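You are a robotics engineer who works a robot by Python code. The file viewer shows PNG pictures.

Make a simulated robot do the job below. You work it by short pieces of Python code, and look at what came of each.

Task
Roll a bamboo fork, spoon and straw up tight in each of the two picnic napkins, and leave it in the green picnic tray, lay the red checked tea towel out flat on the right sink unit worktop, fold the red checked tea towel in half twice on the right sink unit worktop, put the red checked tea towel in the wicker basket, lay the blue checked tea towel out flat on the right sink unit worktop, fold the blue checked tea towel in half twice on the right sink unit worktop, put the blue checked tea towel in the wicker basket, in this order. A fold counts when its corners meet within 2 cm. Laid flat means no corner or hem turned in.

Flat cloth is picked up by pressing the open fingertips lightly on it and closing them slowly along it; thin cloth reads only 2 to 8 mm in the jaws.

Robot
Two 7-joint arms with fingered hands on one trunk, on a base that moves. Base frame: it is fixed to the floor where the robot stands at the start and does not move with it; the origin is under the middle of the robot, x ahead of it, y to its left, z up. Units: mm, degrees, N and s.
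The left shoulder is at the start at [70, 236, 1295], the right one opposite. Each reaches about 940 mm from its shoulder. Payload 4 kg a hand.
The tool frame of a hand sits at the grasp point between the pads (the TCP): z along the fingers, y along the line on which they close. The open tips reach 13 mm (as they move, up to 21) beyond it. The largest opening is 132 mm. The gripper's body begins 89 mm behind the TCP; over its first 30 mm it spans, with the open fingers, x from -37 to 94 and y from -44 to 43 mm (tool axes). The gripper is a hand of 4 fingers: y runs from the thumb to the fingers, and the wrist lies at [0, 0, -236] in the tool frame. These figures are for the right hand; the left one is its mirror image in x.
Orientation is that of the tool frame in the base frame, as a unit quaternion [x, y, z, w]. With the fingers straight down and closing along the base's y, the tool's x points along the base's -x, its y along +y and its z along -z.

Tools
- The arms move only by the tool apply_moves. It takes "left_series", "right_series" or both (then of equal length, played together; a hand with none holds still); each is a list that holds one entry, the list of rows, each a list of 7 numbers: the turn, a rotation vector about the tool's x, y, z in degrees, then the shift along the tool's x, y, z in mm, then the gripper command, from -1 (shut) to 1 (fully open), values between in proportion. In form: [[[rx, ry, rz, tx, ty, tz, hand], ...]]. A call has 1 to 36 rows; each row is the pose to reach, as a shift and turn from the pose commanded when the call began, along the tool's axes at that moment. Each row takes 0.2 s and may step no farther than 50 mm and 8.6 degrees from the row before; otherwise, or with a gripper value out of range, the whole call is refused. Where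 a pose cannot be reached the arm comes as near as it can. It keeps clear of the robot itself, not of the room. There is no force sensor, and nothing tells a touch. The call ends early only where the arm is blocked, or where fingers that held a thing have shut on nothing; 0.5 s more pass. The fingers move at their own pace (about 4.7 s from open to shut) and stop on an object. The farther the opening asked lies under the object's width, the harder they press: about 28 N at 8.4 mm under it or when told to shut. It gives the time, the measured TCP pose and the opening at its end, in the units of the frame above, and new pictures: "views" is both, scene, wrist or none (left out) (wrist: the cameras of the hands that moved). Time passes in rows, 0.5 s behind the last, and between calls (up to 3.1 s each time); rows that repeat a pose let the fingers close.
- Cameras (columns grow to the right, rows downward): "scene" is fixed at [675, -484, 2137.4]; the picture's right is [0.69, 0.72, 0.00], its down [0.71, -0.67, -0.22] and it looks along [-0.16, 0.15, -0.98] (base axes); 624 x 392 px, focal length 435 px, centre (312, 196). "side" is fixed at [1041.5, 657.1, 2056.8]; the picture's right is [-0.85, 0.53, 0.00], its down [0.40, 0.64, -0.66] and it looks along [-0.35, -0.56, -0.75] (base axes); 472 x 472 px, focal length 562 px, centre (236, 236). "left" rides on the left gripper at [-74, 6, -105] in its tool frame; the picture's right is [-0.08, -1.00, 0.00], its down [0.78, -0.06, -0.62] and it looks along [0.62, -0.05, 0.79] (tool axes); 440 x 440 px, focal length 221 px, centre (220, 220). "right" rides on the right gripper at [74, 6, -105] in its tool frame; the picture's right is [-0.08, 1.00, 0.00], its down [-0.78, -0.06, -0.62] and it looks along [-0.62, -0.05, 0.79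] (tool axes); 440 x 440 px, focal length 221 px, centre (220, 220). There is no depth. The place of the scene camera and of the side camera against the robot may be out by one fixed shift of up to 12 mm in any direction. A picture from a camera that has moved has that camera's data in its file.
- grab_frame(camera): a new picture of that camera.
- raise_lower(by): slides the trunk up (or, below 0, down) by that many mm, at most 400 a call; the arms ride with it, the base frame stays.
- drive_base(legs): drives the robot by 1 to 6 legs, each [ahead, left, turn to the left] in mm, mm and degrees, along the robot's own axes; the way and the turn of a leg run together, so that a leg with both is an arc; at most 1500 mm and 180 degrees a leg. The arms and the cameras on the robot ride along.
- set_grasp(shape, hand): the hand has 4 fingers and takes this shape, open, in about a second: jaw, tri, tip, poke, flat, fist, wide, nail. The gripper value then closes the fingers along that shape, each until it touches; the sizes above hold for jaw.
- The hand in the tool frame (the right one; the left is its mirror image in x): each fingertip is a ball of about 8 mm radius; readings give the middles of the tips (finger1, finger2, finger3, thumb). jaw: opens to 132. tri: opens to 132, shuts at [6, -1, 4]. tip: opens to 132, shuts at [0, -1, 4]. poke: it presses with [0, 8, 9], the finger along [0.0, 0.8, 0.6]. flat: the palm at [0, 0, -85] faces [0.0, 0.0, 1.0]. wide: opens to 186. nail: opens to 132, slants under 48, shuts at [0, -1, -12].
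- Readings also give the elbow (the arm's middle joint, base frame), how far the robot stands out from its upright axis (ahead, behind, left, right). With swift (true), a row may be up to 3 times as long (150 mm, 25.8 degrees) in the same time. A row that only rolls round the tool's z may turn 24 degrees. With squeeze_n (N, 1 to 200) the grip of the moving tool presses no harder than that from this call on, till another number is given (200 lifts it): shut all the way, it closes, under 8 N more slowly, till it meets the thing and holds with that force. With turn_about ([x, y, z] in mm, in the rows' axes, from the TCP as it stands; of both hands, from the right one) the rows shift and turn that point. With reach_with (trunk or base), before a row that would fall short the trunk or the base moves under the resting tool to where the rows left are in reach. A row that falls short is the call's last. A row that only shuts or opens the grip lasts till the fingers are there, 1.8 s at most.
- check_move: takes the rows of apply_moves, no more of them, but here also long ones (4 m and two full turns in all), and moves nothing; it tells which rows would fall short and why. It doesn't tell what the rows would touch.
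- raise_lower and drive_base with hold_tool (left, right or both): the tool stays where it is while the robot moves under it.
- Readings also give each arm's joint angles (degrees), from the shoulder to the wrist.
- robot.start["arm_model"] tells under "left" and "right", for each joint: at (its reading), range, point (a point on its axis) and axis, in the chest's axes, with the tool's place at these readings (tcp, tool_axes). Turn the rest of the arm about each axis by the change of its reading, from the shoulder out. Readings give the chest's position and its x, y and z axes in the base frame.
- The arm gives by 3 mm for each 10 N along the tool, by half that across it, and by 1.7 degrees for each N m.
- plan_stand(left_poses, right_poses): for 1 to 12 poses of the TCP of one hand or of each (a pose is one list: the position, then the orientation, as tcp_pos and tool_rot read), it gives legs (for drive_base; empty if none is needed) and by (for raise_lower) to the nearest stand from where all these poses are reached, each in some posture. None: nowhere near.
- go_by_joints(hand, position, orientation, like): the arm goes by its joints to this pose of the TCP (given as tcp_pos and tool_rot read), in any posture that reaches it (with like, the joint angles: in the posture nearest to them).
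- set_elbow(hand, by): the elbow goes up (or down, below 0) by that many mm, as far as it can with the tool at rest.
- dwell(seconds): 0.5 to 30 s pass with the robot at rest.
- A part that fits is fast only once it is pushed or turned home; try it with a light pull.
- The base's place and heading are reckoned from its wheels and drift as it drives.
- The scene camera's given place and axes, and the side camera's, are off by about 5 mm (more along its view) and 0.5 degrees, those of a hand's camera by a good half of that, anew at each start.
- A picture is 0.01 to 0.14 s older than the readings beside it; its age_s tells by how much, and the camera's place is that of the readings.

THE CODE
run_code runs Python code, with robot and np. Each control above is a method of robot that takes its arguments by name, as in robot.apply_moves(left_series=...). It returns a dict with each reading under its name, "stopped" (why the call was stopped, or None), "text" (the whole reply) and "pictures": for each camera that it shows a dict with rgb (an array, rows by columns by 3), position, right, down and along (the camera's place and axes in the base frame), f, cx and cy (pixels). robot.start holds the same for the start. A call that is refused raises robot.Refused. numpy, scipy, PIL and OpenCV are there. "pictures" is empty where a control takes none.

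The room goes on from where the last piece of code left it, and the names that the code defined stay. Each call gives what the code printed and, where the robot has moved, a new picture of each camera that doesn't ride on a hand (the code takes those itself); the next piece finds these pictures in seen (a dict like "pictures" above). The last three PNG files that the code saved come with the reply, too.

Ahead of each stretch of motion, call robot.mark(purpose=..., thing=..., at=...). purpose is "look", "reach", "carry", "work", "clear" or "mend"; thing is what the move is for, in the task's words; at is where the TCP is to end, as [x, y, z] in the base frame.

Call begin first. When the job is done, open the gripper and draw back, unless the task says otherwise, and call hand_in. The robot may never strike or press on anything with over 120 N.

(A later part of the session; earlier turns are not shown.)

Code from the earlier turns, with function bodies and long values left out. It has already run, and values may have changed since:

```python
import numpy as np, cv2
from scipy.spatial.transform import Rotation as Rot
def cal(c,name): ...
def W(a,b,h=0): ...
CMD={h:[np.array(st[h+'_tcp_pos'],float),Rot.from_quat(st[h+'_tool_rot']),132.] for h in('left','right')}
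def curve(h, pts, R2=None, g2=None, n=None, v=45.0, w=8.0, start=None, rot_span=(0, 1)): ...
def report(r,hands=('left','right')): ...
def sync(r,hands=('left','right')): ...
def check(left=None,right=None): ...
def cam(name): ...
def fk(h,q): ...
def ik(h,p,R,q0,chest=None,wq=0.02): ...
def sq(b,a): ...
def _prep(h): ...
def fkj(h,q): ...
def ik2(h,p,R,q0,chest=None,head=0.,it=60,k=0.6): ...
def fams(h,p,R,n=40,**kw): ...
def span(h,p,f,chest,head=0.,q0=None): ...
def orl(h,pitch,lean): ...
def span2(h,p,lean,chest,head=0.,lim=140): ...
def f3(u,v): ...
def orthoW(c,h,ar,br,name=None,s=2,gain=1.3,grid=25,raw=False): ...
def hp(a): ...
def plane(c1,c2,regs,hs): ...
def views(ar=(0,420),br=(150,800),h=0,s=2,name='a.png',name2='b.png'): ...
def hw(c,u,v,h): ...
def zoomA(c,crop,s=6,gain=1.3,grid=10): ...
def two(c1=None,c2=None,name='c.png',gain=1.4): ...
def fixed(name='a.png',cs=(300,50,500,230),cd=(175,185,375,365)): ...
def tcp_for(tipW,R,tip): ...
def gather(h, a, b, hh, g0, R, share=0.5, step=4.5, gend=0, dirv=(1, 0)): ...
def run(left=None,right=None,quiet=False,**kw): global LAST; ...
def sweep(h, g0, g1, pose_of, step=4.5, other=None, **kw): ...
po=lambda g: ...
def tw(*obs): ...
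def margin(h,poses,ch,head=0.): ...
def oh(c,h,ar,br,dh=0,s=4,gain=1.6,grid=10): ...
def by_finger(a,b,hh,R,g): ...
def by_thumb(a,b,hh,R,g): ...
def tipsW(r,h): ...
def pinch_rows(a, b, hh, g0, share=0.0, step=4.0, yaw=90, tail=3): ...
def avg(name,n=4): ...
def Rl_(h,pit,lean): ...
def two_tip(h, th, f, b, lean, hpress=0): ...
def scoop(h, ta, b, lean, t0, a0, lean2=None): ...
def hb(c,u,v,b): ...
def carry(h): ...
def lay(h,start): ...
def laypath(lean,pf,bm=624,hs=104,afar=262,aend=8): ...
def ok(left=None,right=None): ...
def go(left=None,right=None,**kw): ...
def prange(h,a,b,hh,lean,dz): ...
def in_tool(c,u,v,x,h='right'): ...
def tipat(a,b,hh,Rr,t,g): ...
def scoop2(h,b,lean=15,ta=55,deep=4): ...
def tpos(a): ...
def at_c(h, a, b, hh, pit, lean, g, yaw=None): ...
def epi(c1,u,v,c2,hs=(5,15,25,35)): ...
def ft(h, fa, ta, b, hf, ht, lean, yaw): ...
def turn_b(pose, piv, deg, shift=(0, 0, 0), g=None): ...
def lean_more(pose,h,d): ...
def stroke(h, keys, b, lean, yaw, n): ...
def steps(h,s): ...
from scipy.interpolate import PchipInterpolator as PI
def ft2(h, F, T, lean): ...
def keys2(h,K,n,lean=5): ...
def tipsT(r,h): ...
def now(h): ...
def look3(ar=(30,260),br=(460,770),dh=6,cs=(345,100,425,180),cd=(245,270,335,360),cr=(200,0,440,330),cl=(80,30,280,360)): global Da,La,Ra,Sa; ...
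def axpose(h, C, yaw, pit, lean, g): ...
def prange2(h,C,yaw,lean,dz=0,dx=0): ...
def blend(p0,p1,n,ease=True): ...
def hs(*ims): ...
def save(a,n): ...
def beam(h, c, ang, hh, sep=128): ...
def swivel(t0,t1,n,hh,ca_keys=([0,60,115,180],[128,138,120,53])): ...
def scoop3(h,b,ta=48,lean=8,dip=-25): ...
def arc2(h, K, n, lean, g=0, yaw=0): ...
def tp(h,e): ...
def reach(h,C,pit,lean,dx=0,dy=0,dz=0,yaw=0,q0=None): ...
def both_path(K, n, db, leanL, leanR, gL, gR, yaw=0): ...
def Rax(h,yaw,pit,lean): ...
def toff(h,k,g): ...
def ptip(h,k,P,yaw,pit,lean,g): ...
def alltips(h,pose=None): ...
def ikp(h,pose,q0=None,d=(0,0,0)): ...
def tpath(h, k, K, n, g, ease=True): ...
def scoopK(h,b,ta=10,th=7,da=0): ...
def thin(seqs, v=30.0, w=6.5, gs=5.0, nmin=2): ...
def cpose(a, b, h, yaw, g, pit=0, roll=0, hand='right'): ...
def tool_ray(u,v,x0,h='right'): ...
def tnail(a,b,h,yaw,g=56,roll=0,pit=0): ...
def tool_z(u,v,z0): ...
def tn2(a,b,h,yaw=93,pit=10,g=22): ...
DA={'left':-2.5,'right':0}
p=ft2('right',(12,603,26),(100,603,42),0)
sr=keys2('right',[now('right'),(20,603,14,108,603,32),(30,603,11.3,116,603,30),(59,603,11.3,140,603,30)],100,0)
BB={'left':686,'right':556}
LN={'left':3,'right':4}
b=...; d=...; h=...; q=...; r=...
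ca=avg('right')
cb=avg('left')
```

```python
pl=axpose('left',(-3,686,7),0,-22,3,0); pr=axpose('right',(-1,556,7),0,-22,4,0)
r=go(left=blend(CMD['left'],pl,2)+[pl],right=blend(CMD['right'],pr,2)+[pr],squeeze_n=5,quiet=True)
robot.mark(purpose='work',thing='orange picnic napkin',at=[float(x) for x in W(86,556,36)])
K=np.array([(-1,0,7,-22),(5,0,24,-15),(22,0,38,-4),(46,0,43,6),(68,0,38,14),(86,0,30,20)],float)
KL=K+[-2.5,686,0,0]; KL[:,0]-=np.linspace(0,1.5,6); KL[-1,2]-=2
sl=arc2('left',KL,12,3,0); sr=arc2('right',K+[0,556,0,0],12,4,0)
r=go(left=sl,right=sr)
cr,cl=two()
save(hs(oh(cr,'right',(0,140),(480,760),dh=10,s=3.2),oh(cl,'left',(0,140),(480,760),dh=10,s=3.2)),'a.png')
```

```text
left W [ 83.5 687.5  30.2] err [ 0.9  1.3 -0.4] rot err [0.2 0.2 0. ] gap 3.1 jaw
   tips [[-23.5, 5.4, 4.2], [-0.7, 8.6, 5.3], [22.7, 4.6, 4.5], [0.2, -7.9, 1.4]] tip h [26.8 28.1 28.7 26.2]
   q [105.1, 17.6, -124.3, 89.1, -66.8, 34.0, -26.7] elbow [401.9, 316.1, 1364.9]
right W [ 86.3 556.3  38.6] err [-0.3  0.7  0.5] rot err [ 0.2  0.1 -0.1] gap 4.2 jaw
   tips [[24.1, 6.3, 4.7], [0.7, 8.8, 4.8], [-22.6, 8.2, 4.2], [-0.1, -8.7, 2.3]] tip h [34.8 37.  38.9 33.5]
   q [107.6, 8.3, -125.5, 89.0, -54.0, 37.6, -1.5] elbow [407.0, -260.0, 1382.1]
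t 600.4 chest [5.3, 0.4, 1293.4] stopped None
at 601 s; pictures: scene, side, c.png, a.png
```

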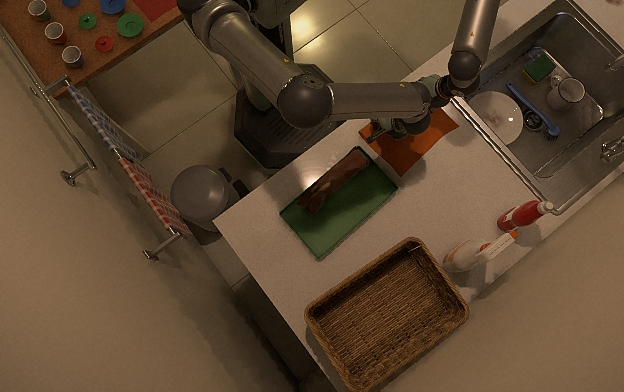

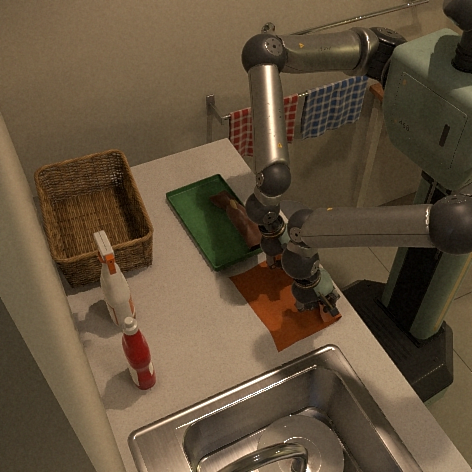

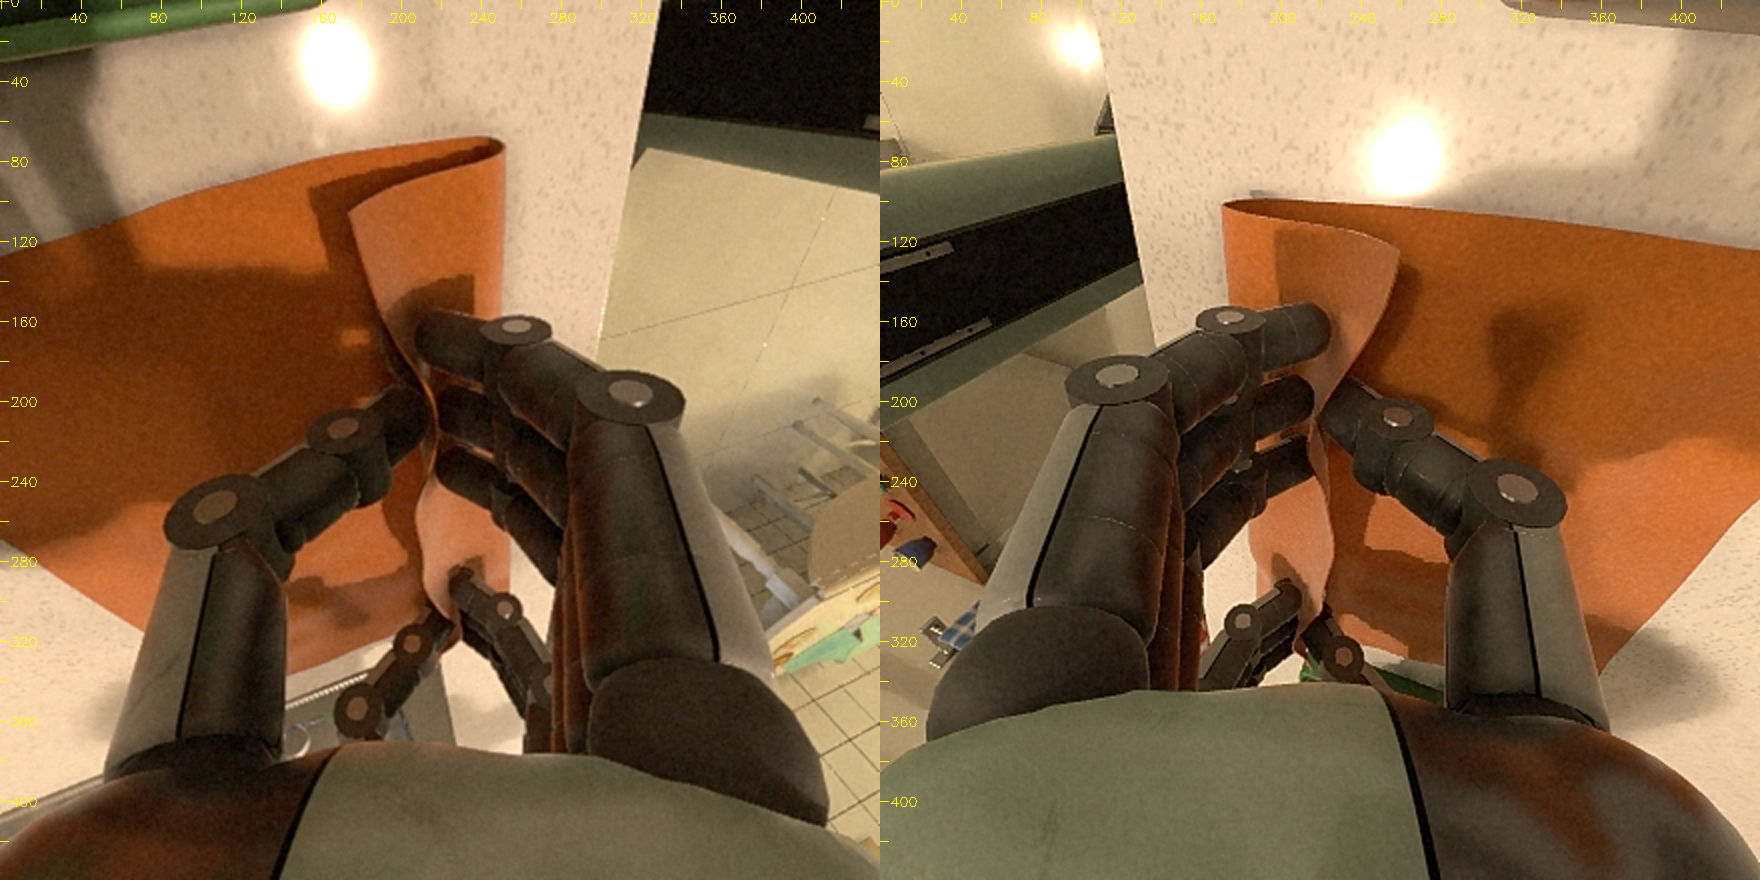

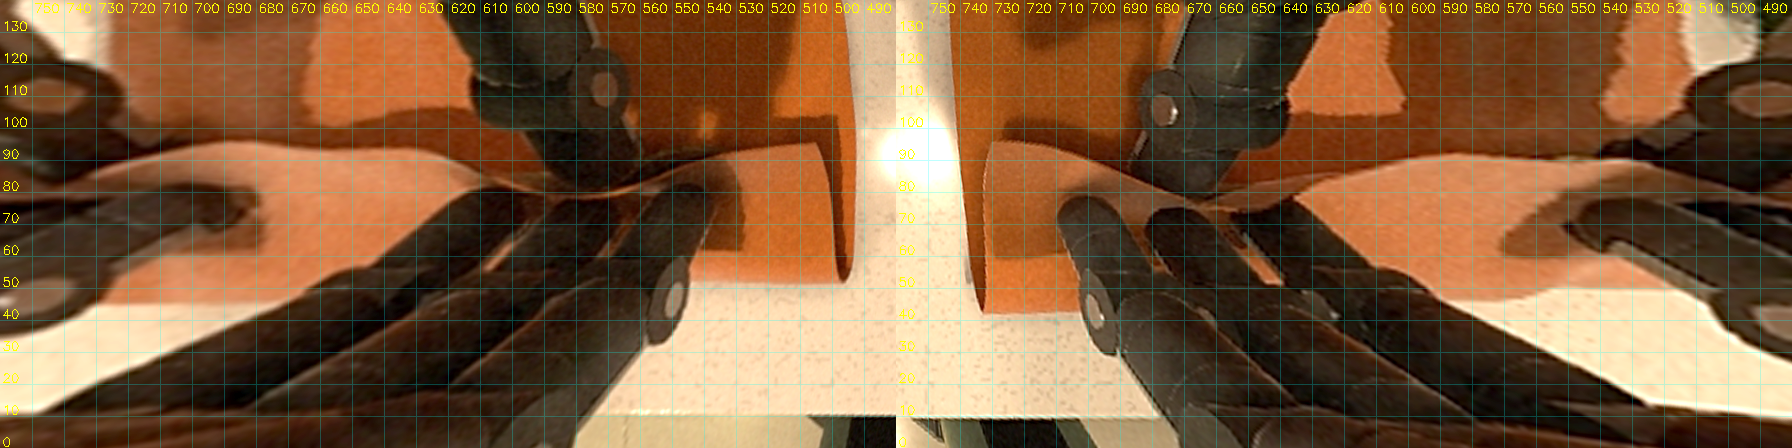

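```python
q={}
for h in('left','right'):
    b=BB[h]; d=DA[h]*1.6; e=-2 if h=='left' else 0
    K=[now(h),(80+d,b,32+e,108+d,b,22),(86+d,b,29+e,124+d,b,17),(92+d,b,24+e,138+d,b,16),(90+d,b,42+e,138+d,b,34)]
    q[h]=keys2(h,K,100,LN[h])
r=go(**thin(q,v=9,gs=4.5),squeeze_n=10)
cr,cl=two()
save(hs(oh(cr,'right',(0,140),(480,760),dh=8,s=3.2),oh(cl,'left',(0,140),(480,760),dh=8,s=3.2)),'a.png')
```

```text
left W [110.2 687.5  40.2] err [0.5 1.3 0.6] rot err [0.2 0.  0. ] gap 29.7 jaw
   tips [[-23.6, 22.8, 4.1], [-0.1, 23.3, 5.2], [22.2, 22.5, 4.7], [-0.5, -24.7, 2.9]] tip h [38.1 38.4 39.9 33.8]
   q [107.5, 21.6, -122.0, 96.3, -63.4, 21.9, -22.3] elbow [392.1, 338.1, 1378.0]
right W [114.1 556.4  46.1] err [0.3 0.7 0. ] rot err [ 0.2  0.1 -0.2] gap 30.6 jaw
   tips [[22.9, 22.8, 4.7], [-0.2, 23.2, 5.0], [-22.1, 22.9, 4.7], [0.5, -23.6, 2.5]] tip h [44.1 45.4 47.1 39.3]
   q [110.1, 9.1, -124.9, 92.1, -53.7, 29.1, -0.1] elbow [402.1, -265.1, 1396.0]
t 606.1 chest [5.0, 0.5, 1293.4] stopped None
at 606 s; pictures: scene, side, c.png, a.png
```

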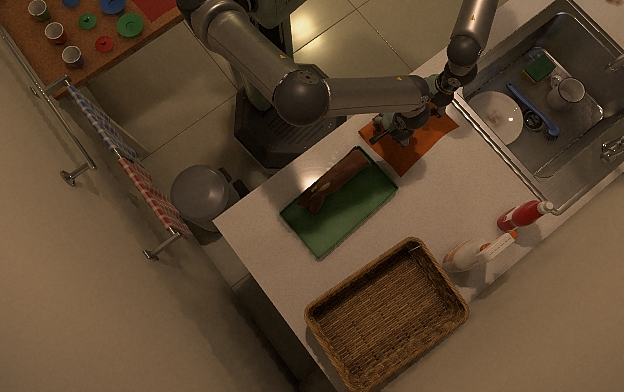

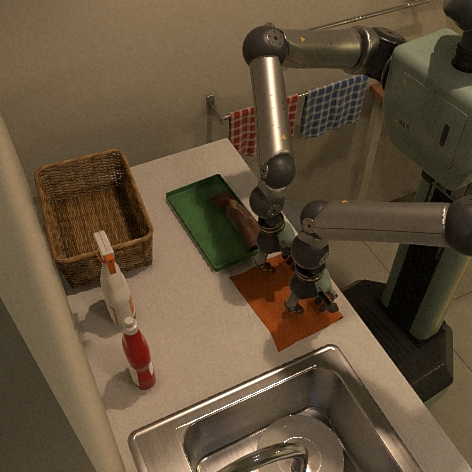

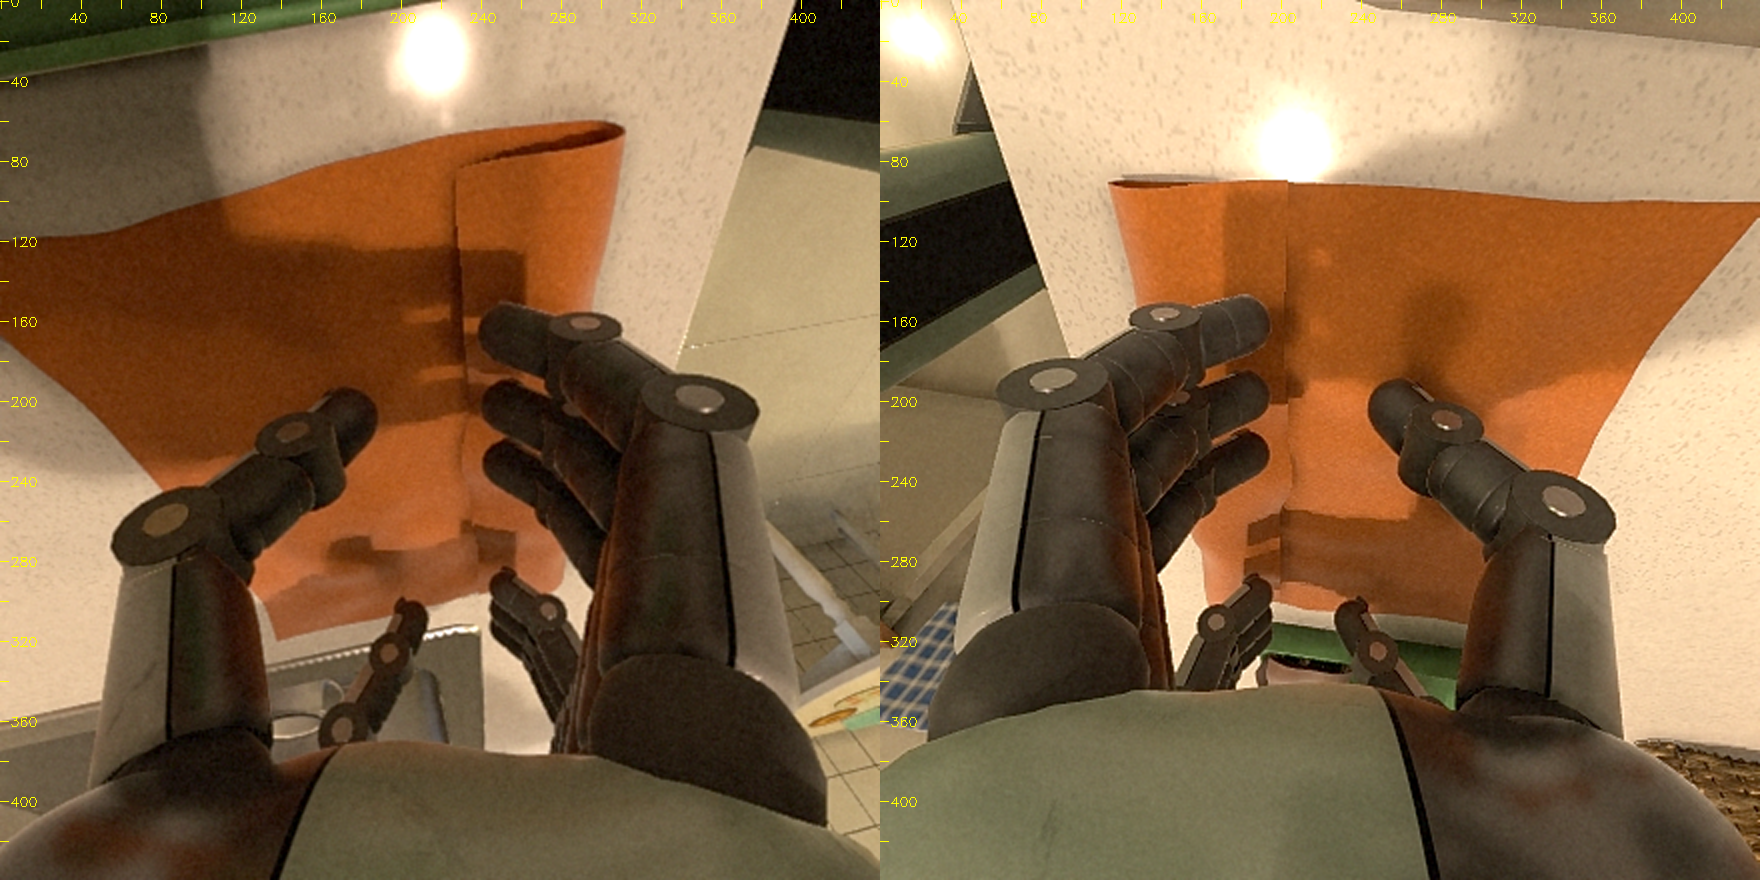

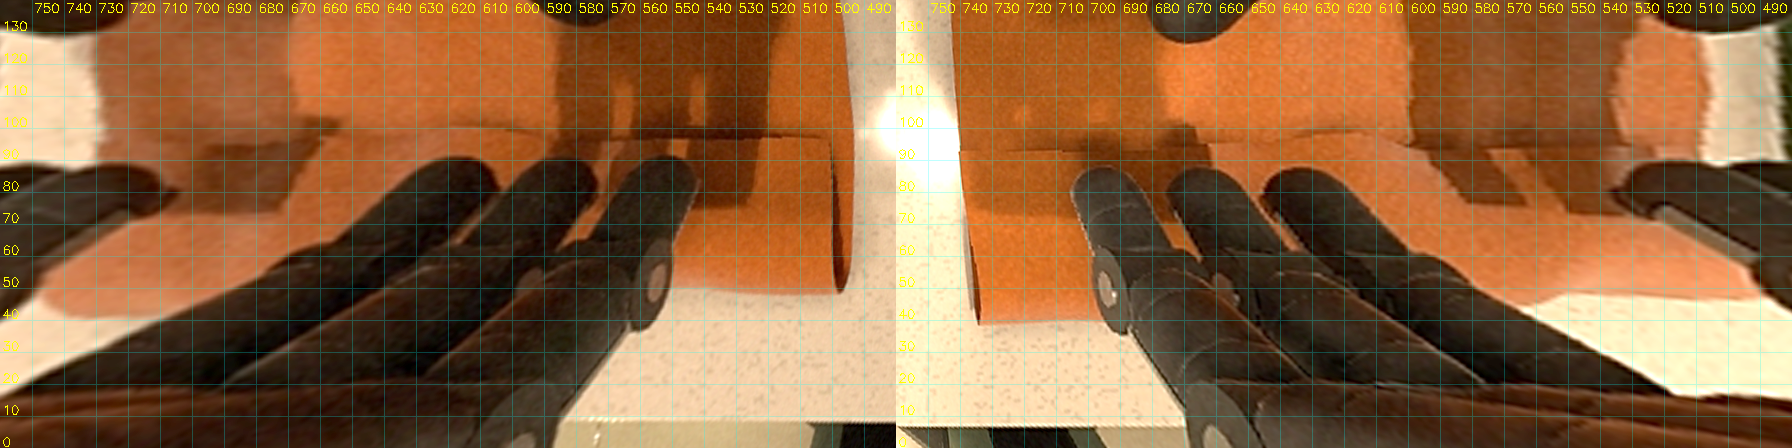

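```python
robot.mark(purpose='work',thing='orange picnic napkin',at=[float(x) for x in W(88,620,10)])
pl=axpose('left',(60,805,95),0,0,8,45)
sl=curve('left',[W(112,700,75),W(70,770,100),pl[0]],pl[1],45,n=15)
pr=beam('right',(145,619),-90,22)
sr=curve('right',[W(118,560,70),W(140,605,65),pr[0]],pr[1],pr[2],n=15,rot_span=(0.15,0.95))
sr+=blend(pr,beam('right',(145,619),-90,5.4),3)
r=go(left=sl,right=sr)
def swivel2(t0,t1,n,hh,ca,cb,off):
    s=[]
    for t in np.linspace(t0,t1,n+1)[1:]:
        e=0.6*t+0.4*(3*t*t-2*t**3); th=180*e
        c=np.array([float(PI(*ca)(th)),float(PI(*cb)(th))])+Rot.from_euler('z',th,degrees=True).apply([off,0,0])[:2]
        s.append(beam('right',c,-90+th,hh))
    return s
CA=([0,55,90,125,180],[135,153,146,135,98]); CB=([0,30,150,180],[619,630,630,620])
sr=swivel2(0,0.5,14,5.4,CA,CB,10)
r=go(right=sr)
Sa=cal(avg('scene'),'scene'); Da=cal(avg('side'),'side')
save(hs(orthoW(Sa,3,(-30,320),(440,820),s=2.2,gain=1.7,grid=25),orthoW(Da,3,(-30,320),(440,820),s=2.2,gain=1.5,grid=25)),'b.png')
```

```text
left W [ 58.9 807.2  97.4] err [-0.1  1.5 -0.1] rot err [-0.3  0.2 -0.2] gap 44.4 jaw
   tips [[-23.9, 29.9, 4.9], [-0.2, 30.6, 5.1], [23.0, 29.4, 5.3], [0.3, -32.6, 3.4]] tip h [89.3 92.5 95.6 93.9]
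   q [121.4, 49.6, -126.7, 117.4, -63.5, 16.5, -30.5] elbow [287.8, 483.9, 1403.9]
right W [145.1 621.2  15.2] err [0.1 1.2 1.8] rot err [ 0.1 -0.1  0.2] gap 109.3 jaw
   tips [[23.6, 61.9, 5.9], [-0.2, 62.7, 4.6], [-22.8, 62.8, 5.1], [-0.5, -64.9, 4.2]] tip h [ 9.6 11.  10.5 10.6]
   q [98.1, -0.3, -112.6, 78.1, -68.8, 12.3, 85.2] elbow [415.0, -204.1, 1330.2]
t 611.2 chest [4.4, 1.7, 1292.8] stopped None
right W [145.2 641.4  14.7] err [0.1 1.4 1.3] rot err [ 0.  -0.1 -0.2] gap 109.3 jaw
   tips [[23.3, 63.4, 5.0], [0.4, 62.2, 5.0], [-23.0, 63.7, 5.1], [-0.5, -64.9, 4.2]] tip h [10.1 10.1 10.1 10. ]
   q [105.3, -7.6, -125.1, 76.6, -56.5, 23.1, 1.9] elbow [404.0, -163.9, 1365.1]
t 614.5 chest [4.2, 1.9, 1293.0] stopped None
at 614 s; pictures: scene, side, b.png
```

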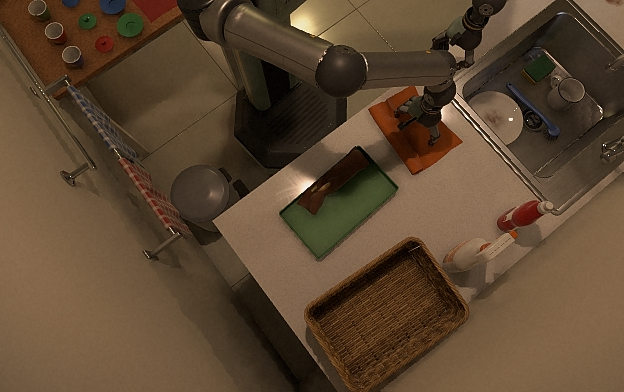

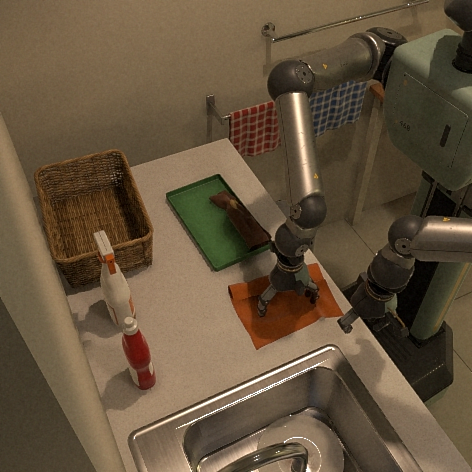

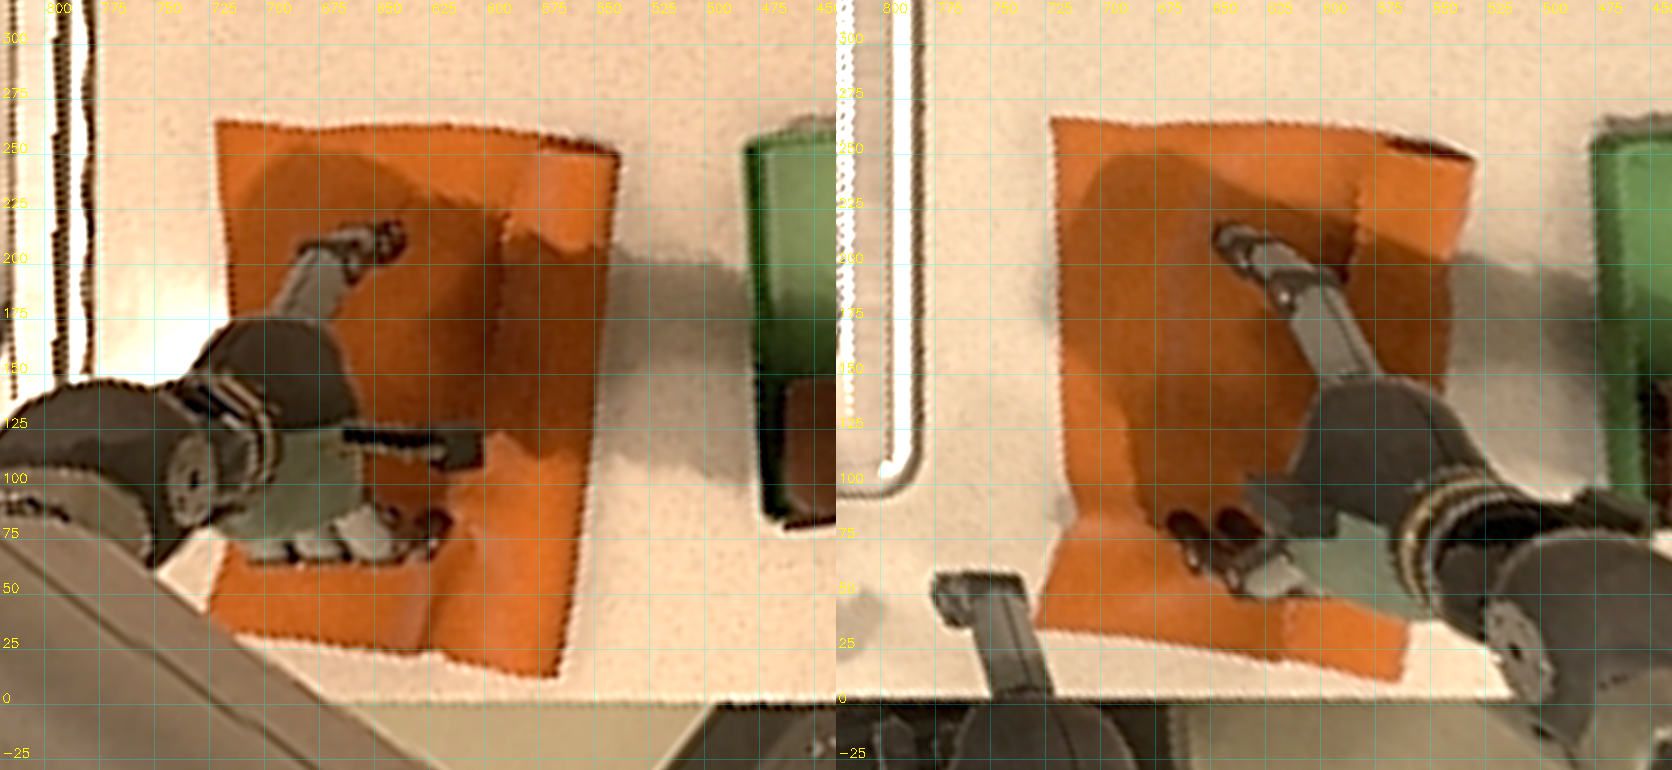

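```python
sr=swivel2(0.5,1,14,5.4,CA,CB,10)
sr+=[beam('right',(88,620),93,5.4),beam('right',(88,620),95,5.4)]
r=go(right=sr)
Sa=cal(avg('scene'),'scene'); Da=cal(avg('side'),'side')
save(hs(orthoW(Sa,3,(-30,260),(440,820),s=2.2,gain=1.7,grid=25),orthoW(Da,3,(-30,260),(440,820),s=2.2,gain=1.5,grid=25)),'b.png')
cr,cl=two()
```

```text
right W [ 88.  620.5  14.5] err [-0.1  1.5  1.1] rot err [0.3 0.3 0.1] gap 108.7 jaw
   tips [[23.3, 63.4, 5.0], [-0.6, 63.9, 5.0], [-23.1, 62.5, 5.3], [-0.5, -64.9, 4.2]] tip h [ 9.8  9.6  9.2 10.2]
   q [110.8, -4.7, -126.8, 94.1, -50.4, 17.6, -80.9] elbow [398.0, -182.0, 1398.1]
t 618.2 chest [4.3, 1.7, 1293.1] stopped None
at 618 s; pictures: scene, side, b.png, c.png
```

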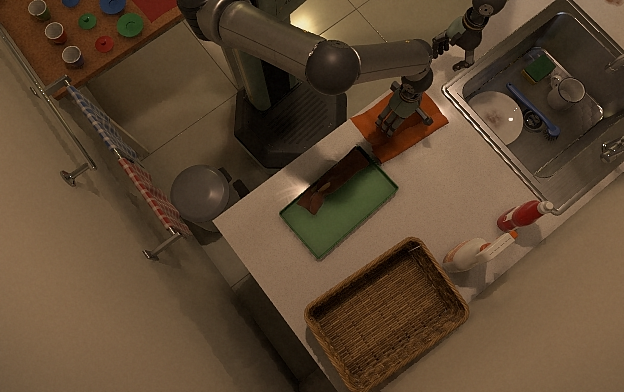

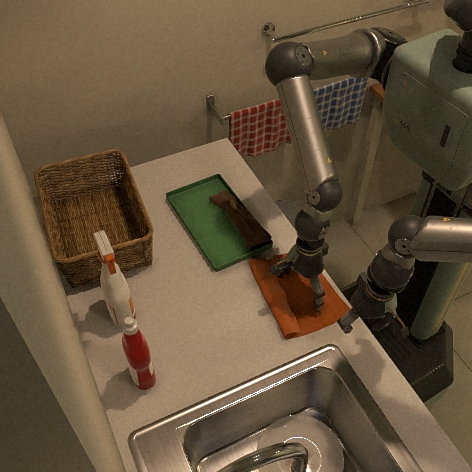

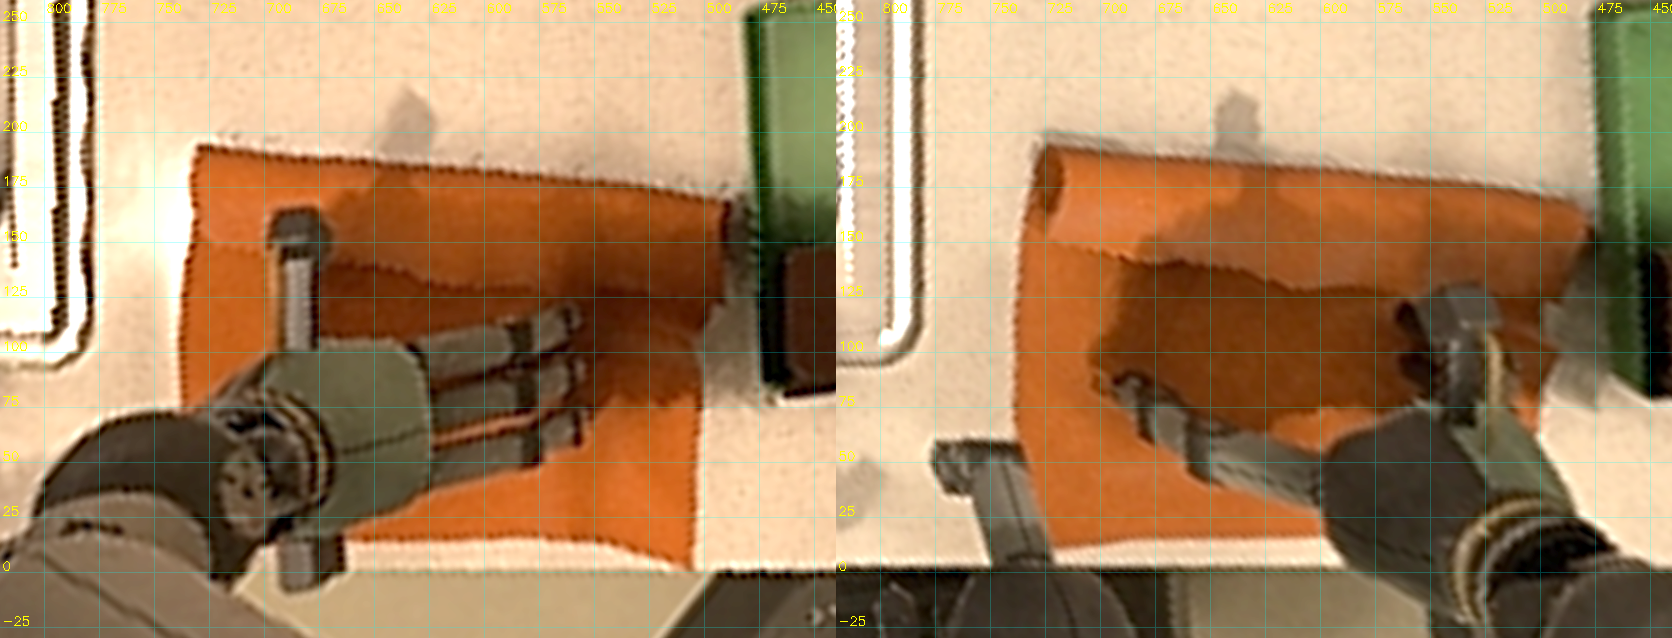

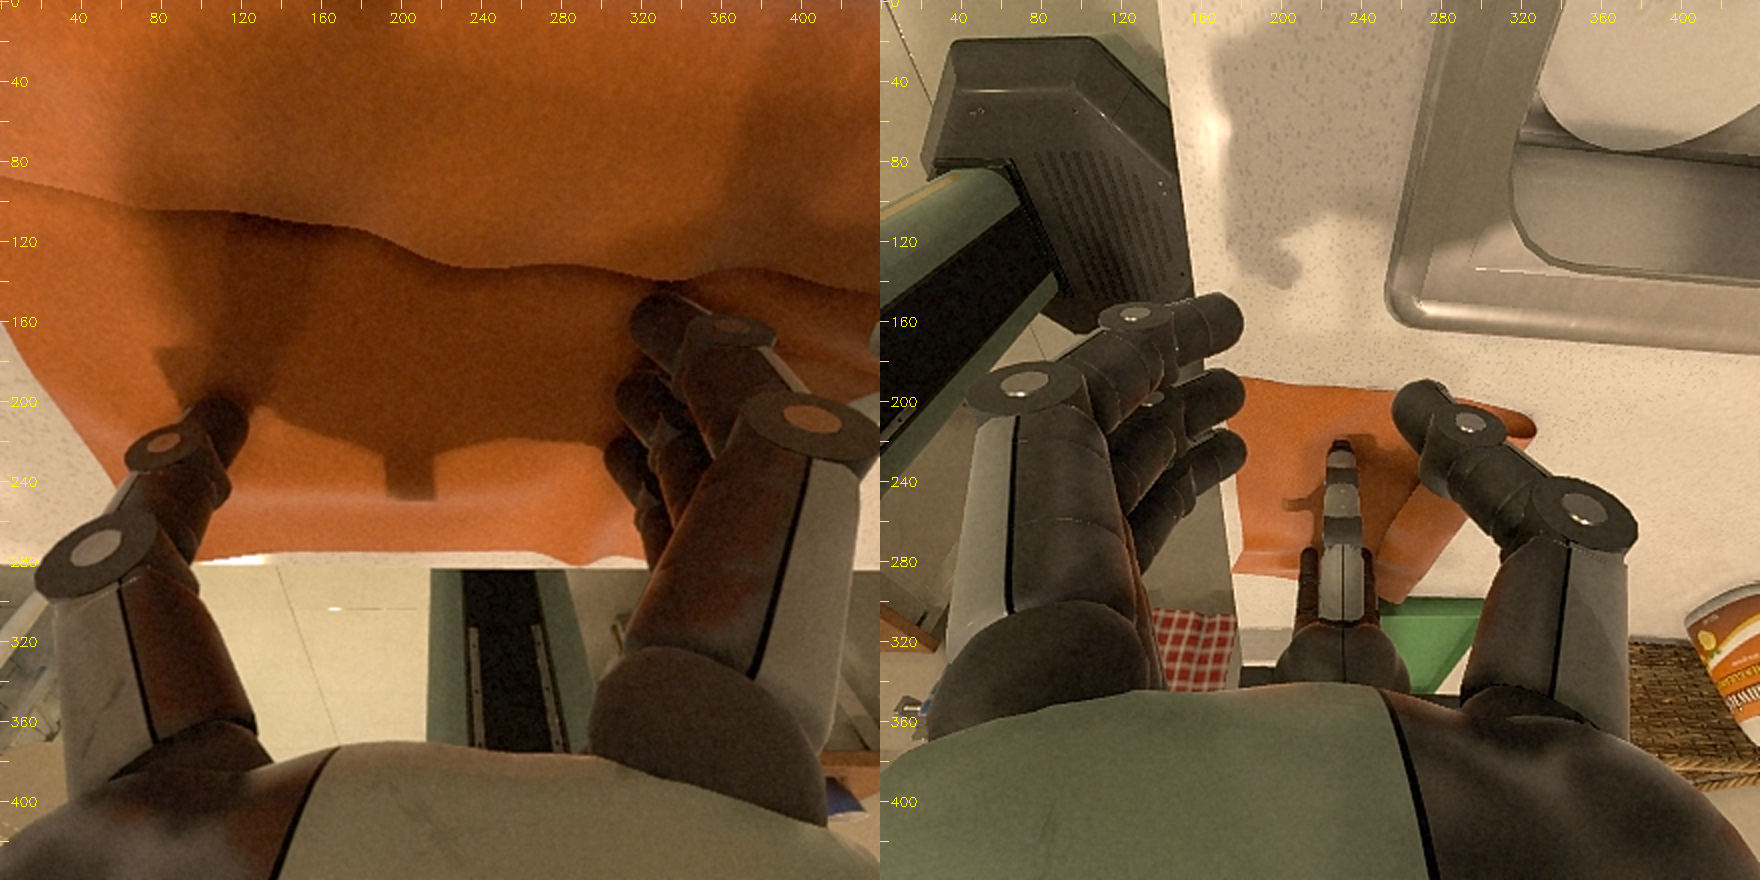

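```python
robot.mark(purpose='reach',thing='orange picnic napkin',at=[float(x) for x in W(0,560,6)])
BB={'left':682,'right':560}; LN={'left':3,'right':4}
q={}
h='right'; b=BB[h]
p1=ft2(h,(-22,b,22),(46,b,32),4)
q[h]=curve(h,[W(88,620,60),W(30,570,65),p1[0]],p1[1],p1[2],n=100,rot_span=(0.12,0.95))
gs_=np.linspace(CMD[h][2],p1[2],100); q[h]=[(p_,R_,float(g_)) for (p_,R_,_),g_ in zip(q[h],gs_)]
q[h]+=keys2(h,[(-22,b,22,46,b,32),(-18,b,4,45,b,18),(-13,b,-9.5,44,b,6.3)],50,4)
h='left'; b=BB[h]; d=-2.5
q[h]=[tuple(CMD[h])]*40+keys2(h,[now(h),(0,745,65,60,745,72),(-18+d,697,32,46+d,697,44),(-18+d,b,4,44+d,b,18),(-13+d,b,-9.5,43+d,b,6.6)],110,(8,3))
r=go(**thin(q,v=24,w=7.5,gs=5),squeeze_n=10)
if r:
    q={}
    for h in('left','right'):
        b=BB[h]; d=DA[h]; th=6.6 if h=='left' else 6.2
        K=[now(h),(-11+d,b,-9.5,27+d,b,th),(-11+d,b,-7,18+d,b,th),(-10.5+d,b,-2.5,12+d,b,th+0.7)]
        q[h]=keys2(h,K,150,LN[h])
    r=go(**thin(q,gs=4.2))
    cr,cl=two()
    Sa=cal(avg('scene'),'scene'); Da=cal(avg('side'),'side')
    save(hs(orthoW(Sa,8,(-30,220),(440,820),s=2.2,gain=1.7,grid=25),orthoW(Da,8,(-30,220),(440,820),s=2.2,gain=1.5,grid=25)),'b.png')
```

```text
left W [ 11.2 683.    2.8] err [0.9 0.7 2.2] rot err [ 0.2  0.3 -0. ] gap 41.6 jaw
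   tips [[-23.2, 28.2, 5.7], [0.0, 28.0, 5.0], [23.0, 27.4, 4.6], [0.9, -29.9, 3.0]] tip h [-11.4  -9.4  -7.6   7.9]
   q [105.5, 29.1, -125.6, 133.3, -57.3, -23.8, 0.7] elbow [379.2, 382.0, 1361.1]
right W [ 12.7 560.4   6.8] err [-0.7  0.7  0.8] rot err [ 0.1 -0.  -0. ] gap 42.0 jaw
   tips [[23.1, 28.5, 4.5], [0.0, 29.2, 5.8], [-23.6, 28.8, 5.1], [0.7, -30.8, 4.0]] tip h [-6.3 -6.2 -3.8 10.7]
   q [103.6, 5.8, -117.5, 123.6, -64.8, -17.2, 29.7] elbow [412.0, -243.0, 1362.0]
t 622.4 chest [3.9, 0.6, 1294.0] stopped None
left W [ -3.8 683.    5.1] err [0.5 0.7 0.9] rot err [ 0.   0.  -0.1] gap 15.0 jaw
   tips [[-23.6, 10.0, 3.0], [0.6, 10.9, 3.8], [23.0, 11.7, 2.6], [0.0, -10.5, -0.2]] tip h [-2.5 -2.4 -0.4  9.1]
   q [103.8, 27.3, -125.8, 139.1, -61.4, -34.7, 8.4] elbow [386.2, 372.0, 1352.2]
right W [ -1.6 561.    9.7] err [0.1 1.3 0.1] rot err [ 0.2  0.1 -0.1] gap 11.9 jaw
   tips [[23.1, 9.6, 3.0], [-0.4, 10.7, 3.3], [-23.1, 9.7, 3.3], [0.3, -9.0, -0.5]] tip h [ 2.1  2.9  4.6 13.3]
   q [104.0, -0.2, -118.0, 127.7, -69.9, -23.6, 40.6] elbow [410.0, -206.9, 1364.0]
t 624.8 chest [4.2, 0.7, 1293.6] stopped None
at 625 s; pictures: scene, side, c.png, b.png
```

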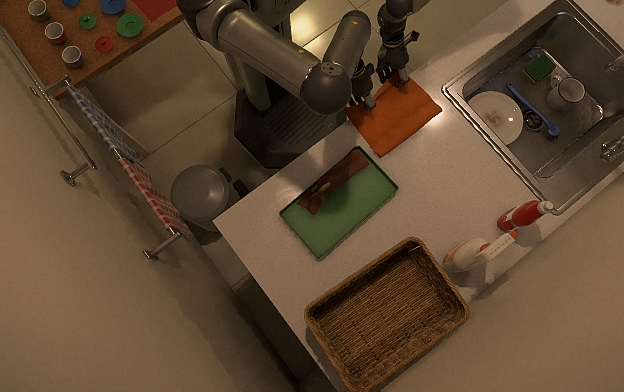

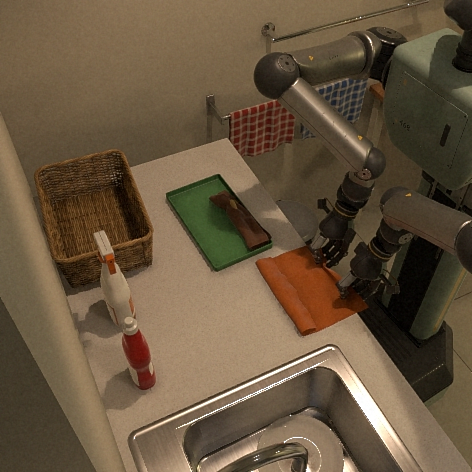

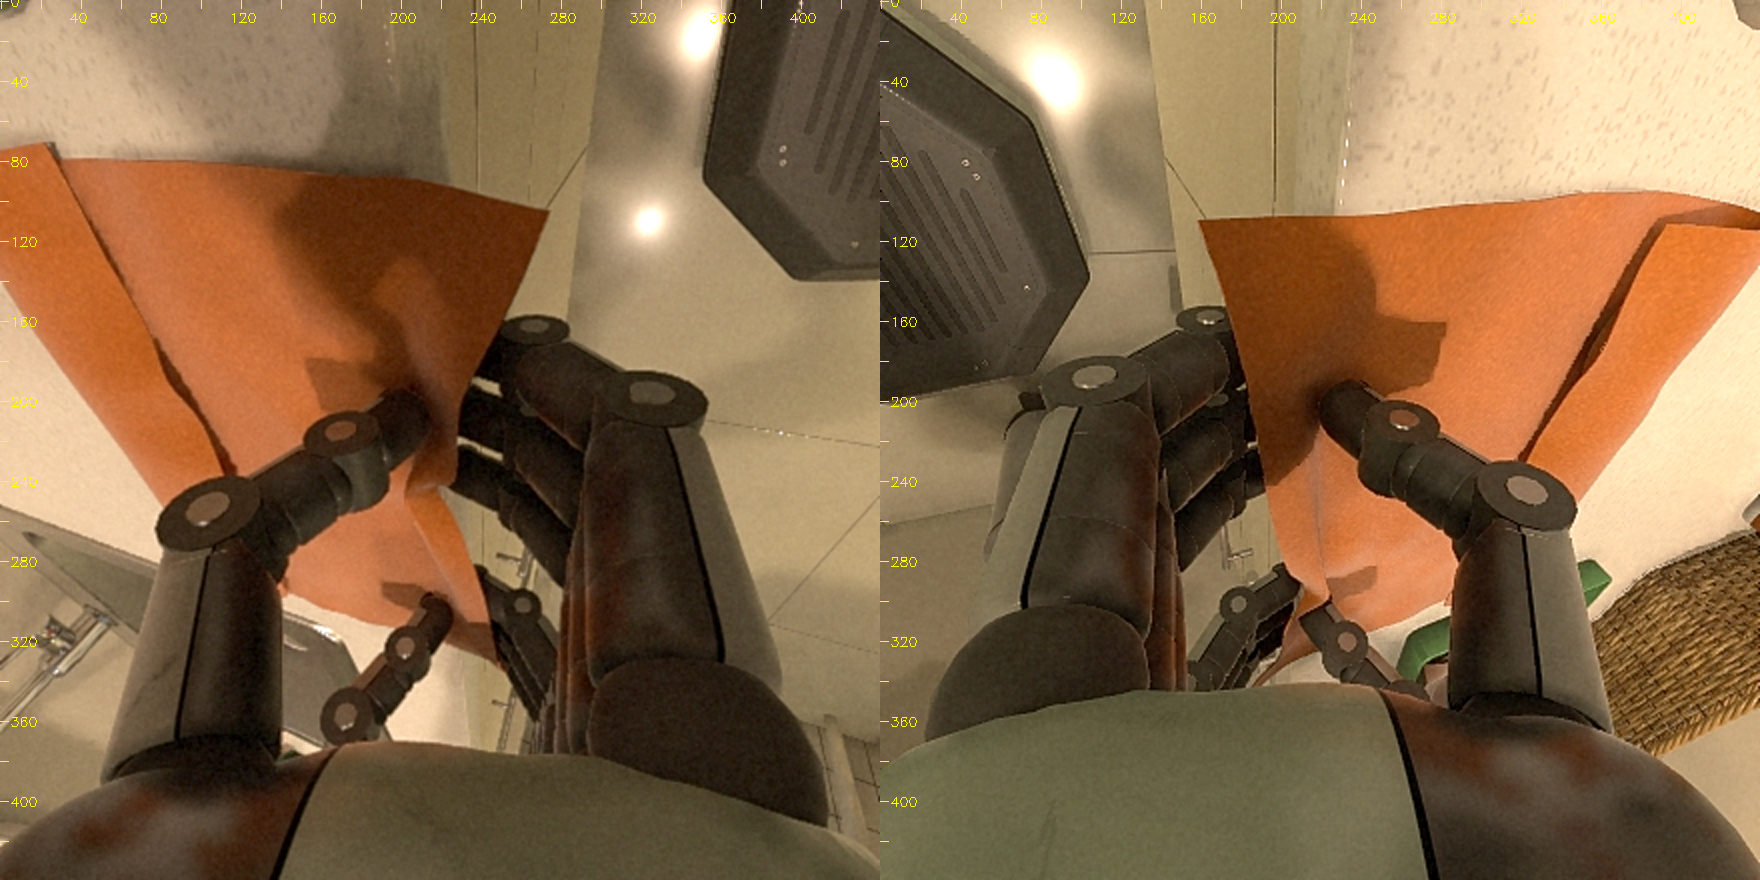

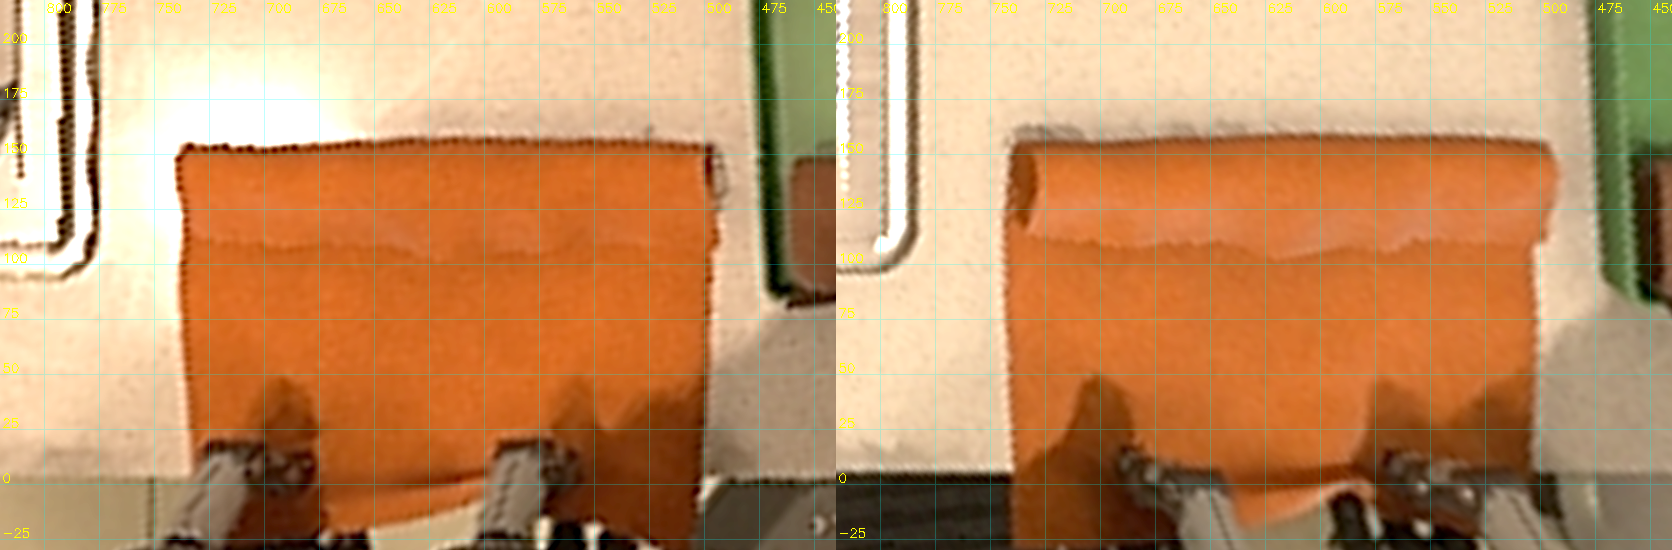

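```python
pl=axpose('left',(-3,682,7),0,-22,3,0); pr=axpose('right',(-1,560,7),0,-22,4,0)
r=go(left=blend(CMD['left'],pl,2)+[pl]*2,right=blend(CMD['right'],pr,2)+[pr]*2,squeeze_n=6,quiet=True)
robot.mark(purpose='work',thing='orange picnic napkin',at=[float(x) for x in W(195,560,36)])
K=np.array([(-1,0,7,-22),(12,0,36,-14),(50,0,68,-3),(105,0,78,6),(160,0,58,10),(194,0,30,10)],float)
sl=arc2('left',K+[-2.5,682,0,0],16,3,0); sr=arc2('right',K+[0,560,0,0],16,4,0)
r=go(left=sl,right=sr)
cr,cl=two()
save(hs(oh(cr,'right',(70,230),(480,760),dh=9,s=3.2),oh(cl,'left',(70,230),(480,760),dh=9,s=3.2)),'a.png')
Sa=cal(avg('scene'),'scene'); Da=cal(avg('side'),'side')
save(hs(orthoW(Sa,8,(40,260),(440,820),s=2.2,gain=1.7,grid=25),orthoW(Da,8,(40,260),(440,820),s=2.2,gain=1.5,grid=25)),'b.png')
```

```text
left W [191.6 683.4  33.5] err [0.3 1.2 0.9] rot err [-0.   0.2  0.1] gap 0.0 jaw
   tips [[-23.5, 3.3, 4.1], [-0.6, 8.4, 5.9], [23.7, 4.8, 3.7], [-0.8, -5.8, 1.9]] tip h [28.8 29.1 32.  30.6]
   q [103.6, 9.7, -126.1, 69.7, -65.7, 33.7, -35.7] elbow [411.2, 269.0, 1357.2]
right W [193.9 560.6  38.3] err [0.1 1.  0.2] rot err [ 0.1 -0.3 -0.2] gap 2.0 jaw
   tips [[23.0, 6.1, 4.6], [-0.3, 9.8, 6.3], [-22.9, 4.4, 4.1], [0.6, -8.7, 1.3]] tip h [33.1 33.8 36.7 35.5]
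   q [102.2, 4.4, -121.2, 68.6, -64.5, 32.6, -17.9] elbow [414.1, -235.1, 1351.0]
t 630.6 chest [6.2, 0.2, 1293.2] stopped None
at 633 s; pictures: scene, side, c.png, a.png, b.png
```

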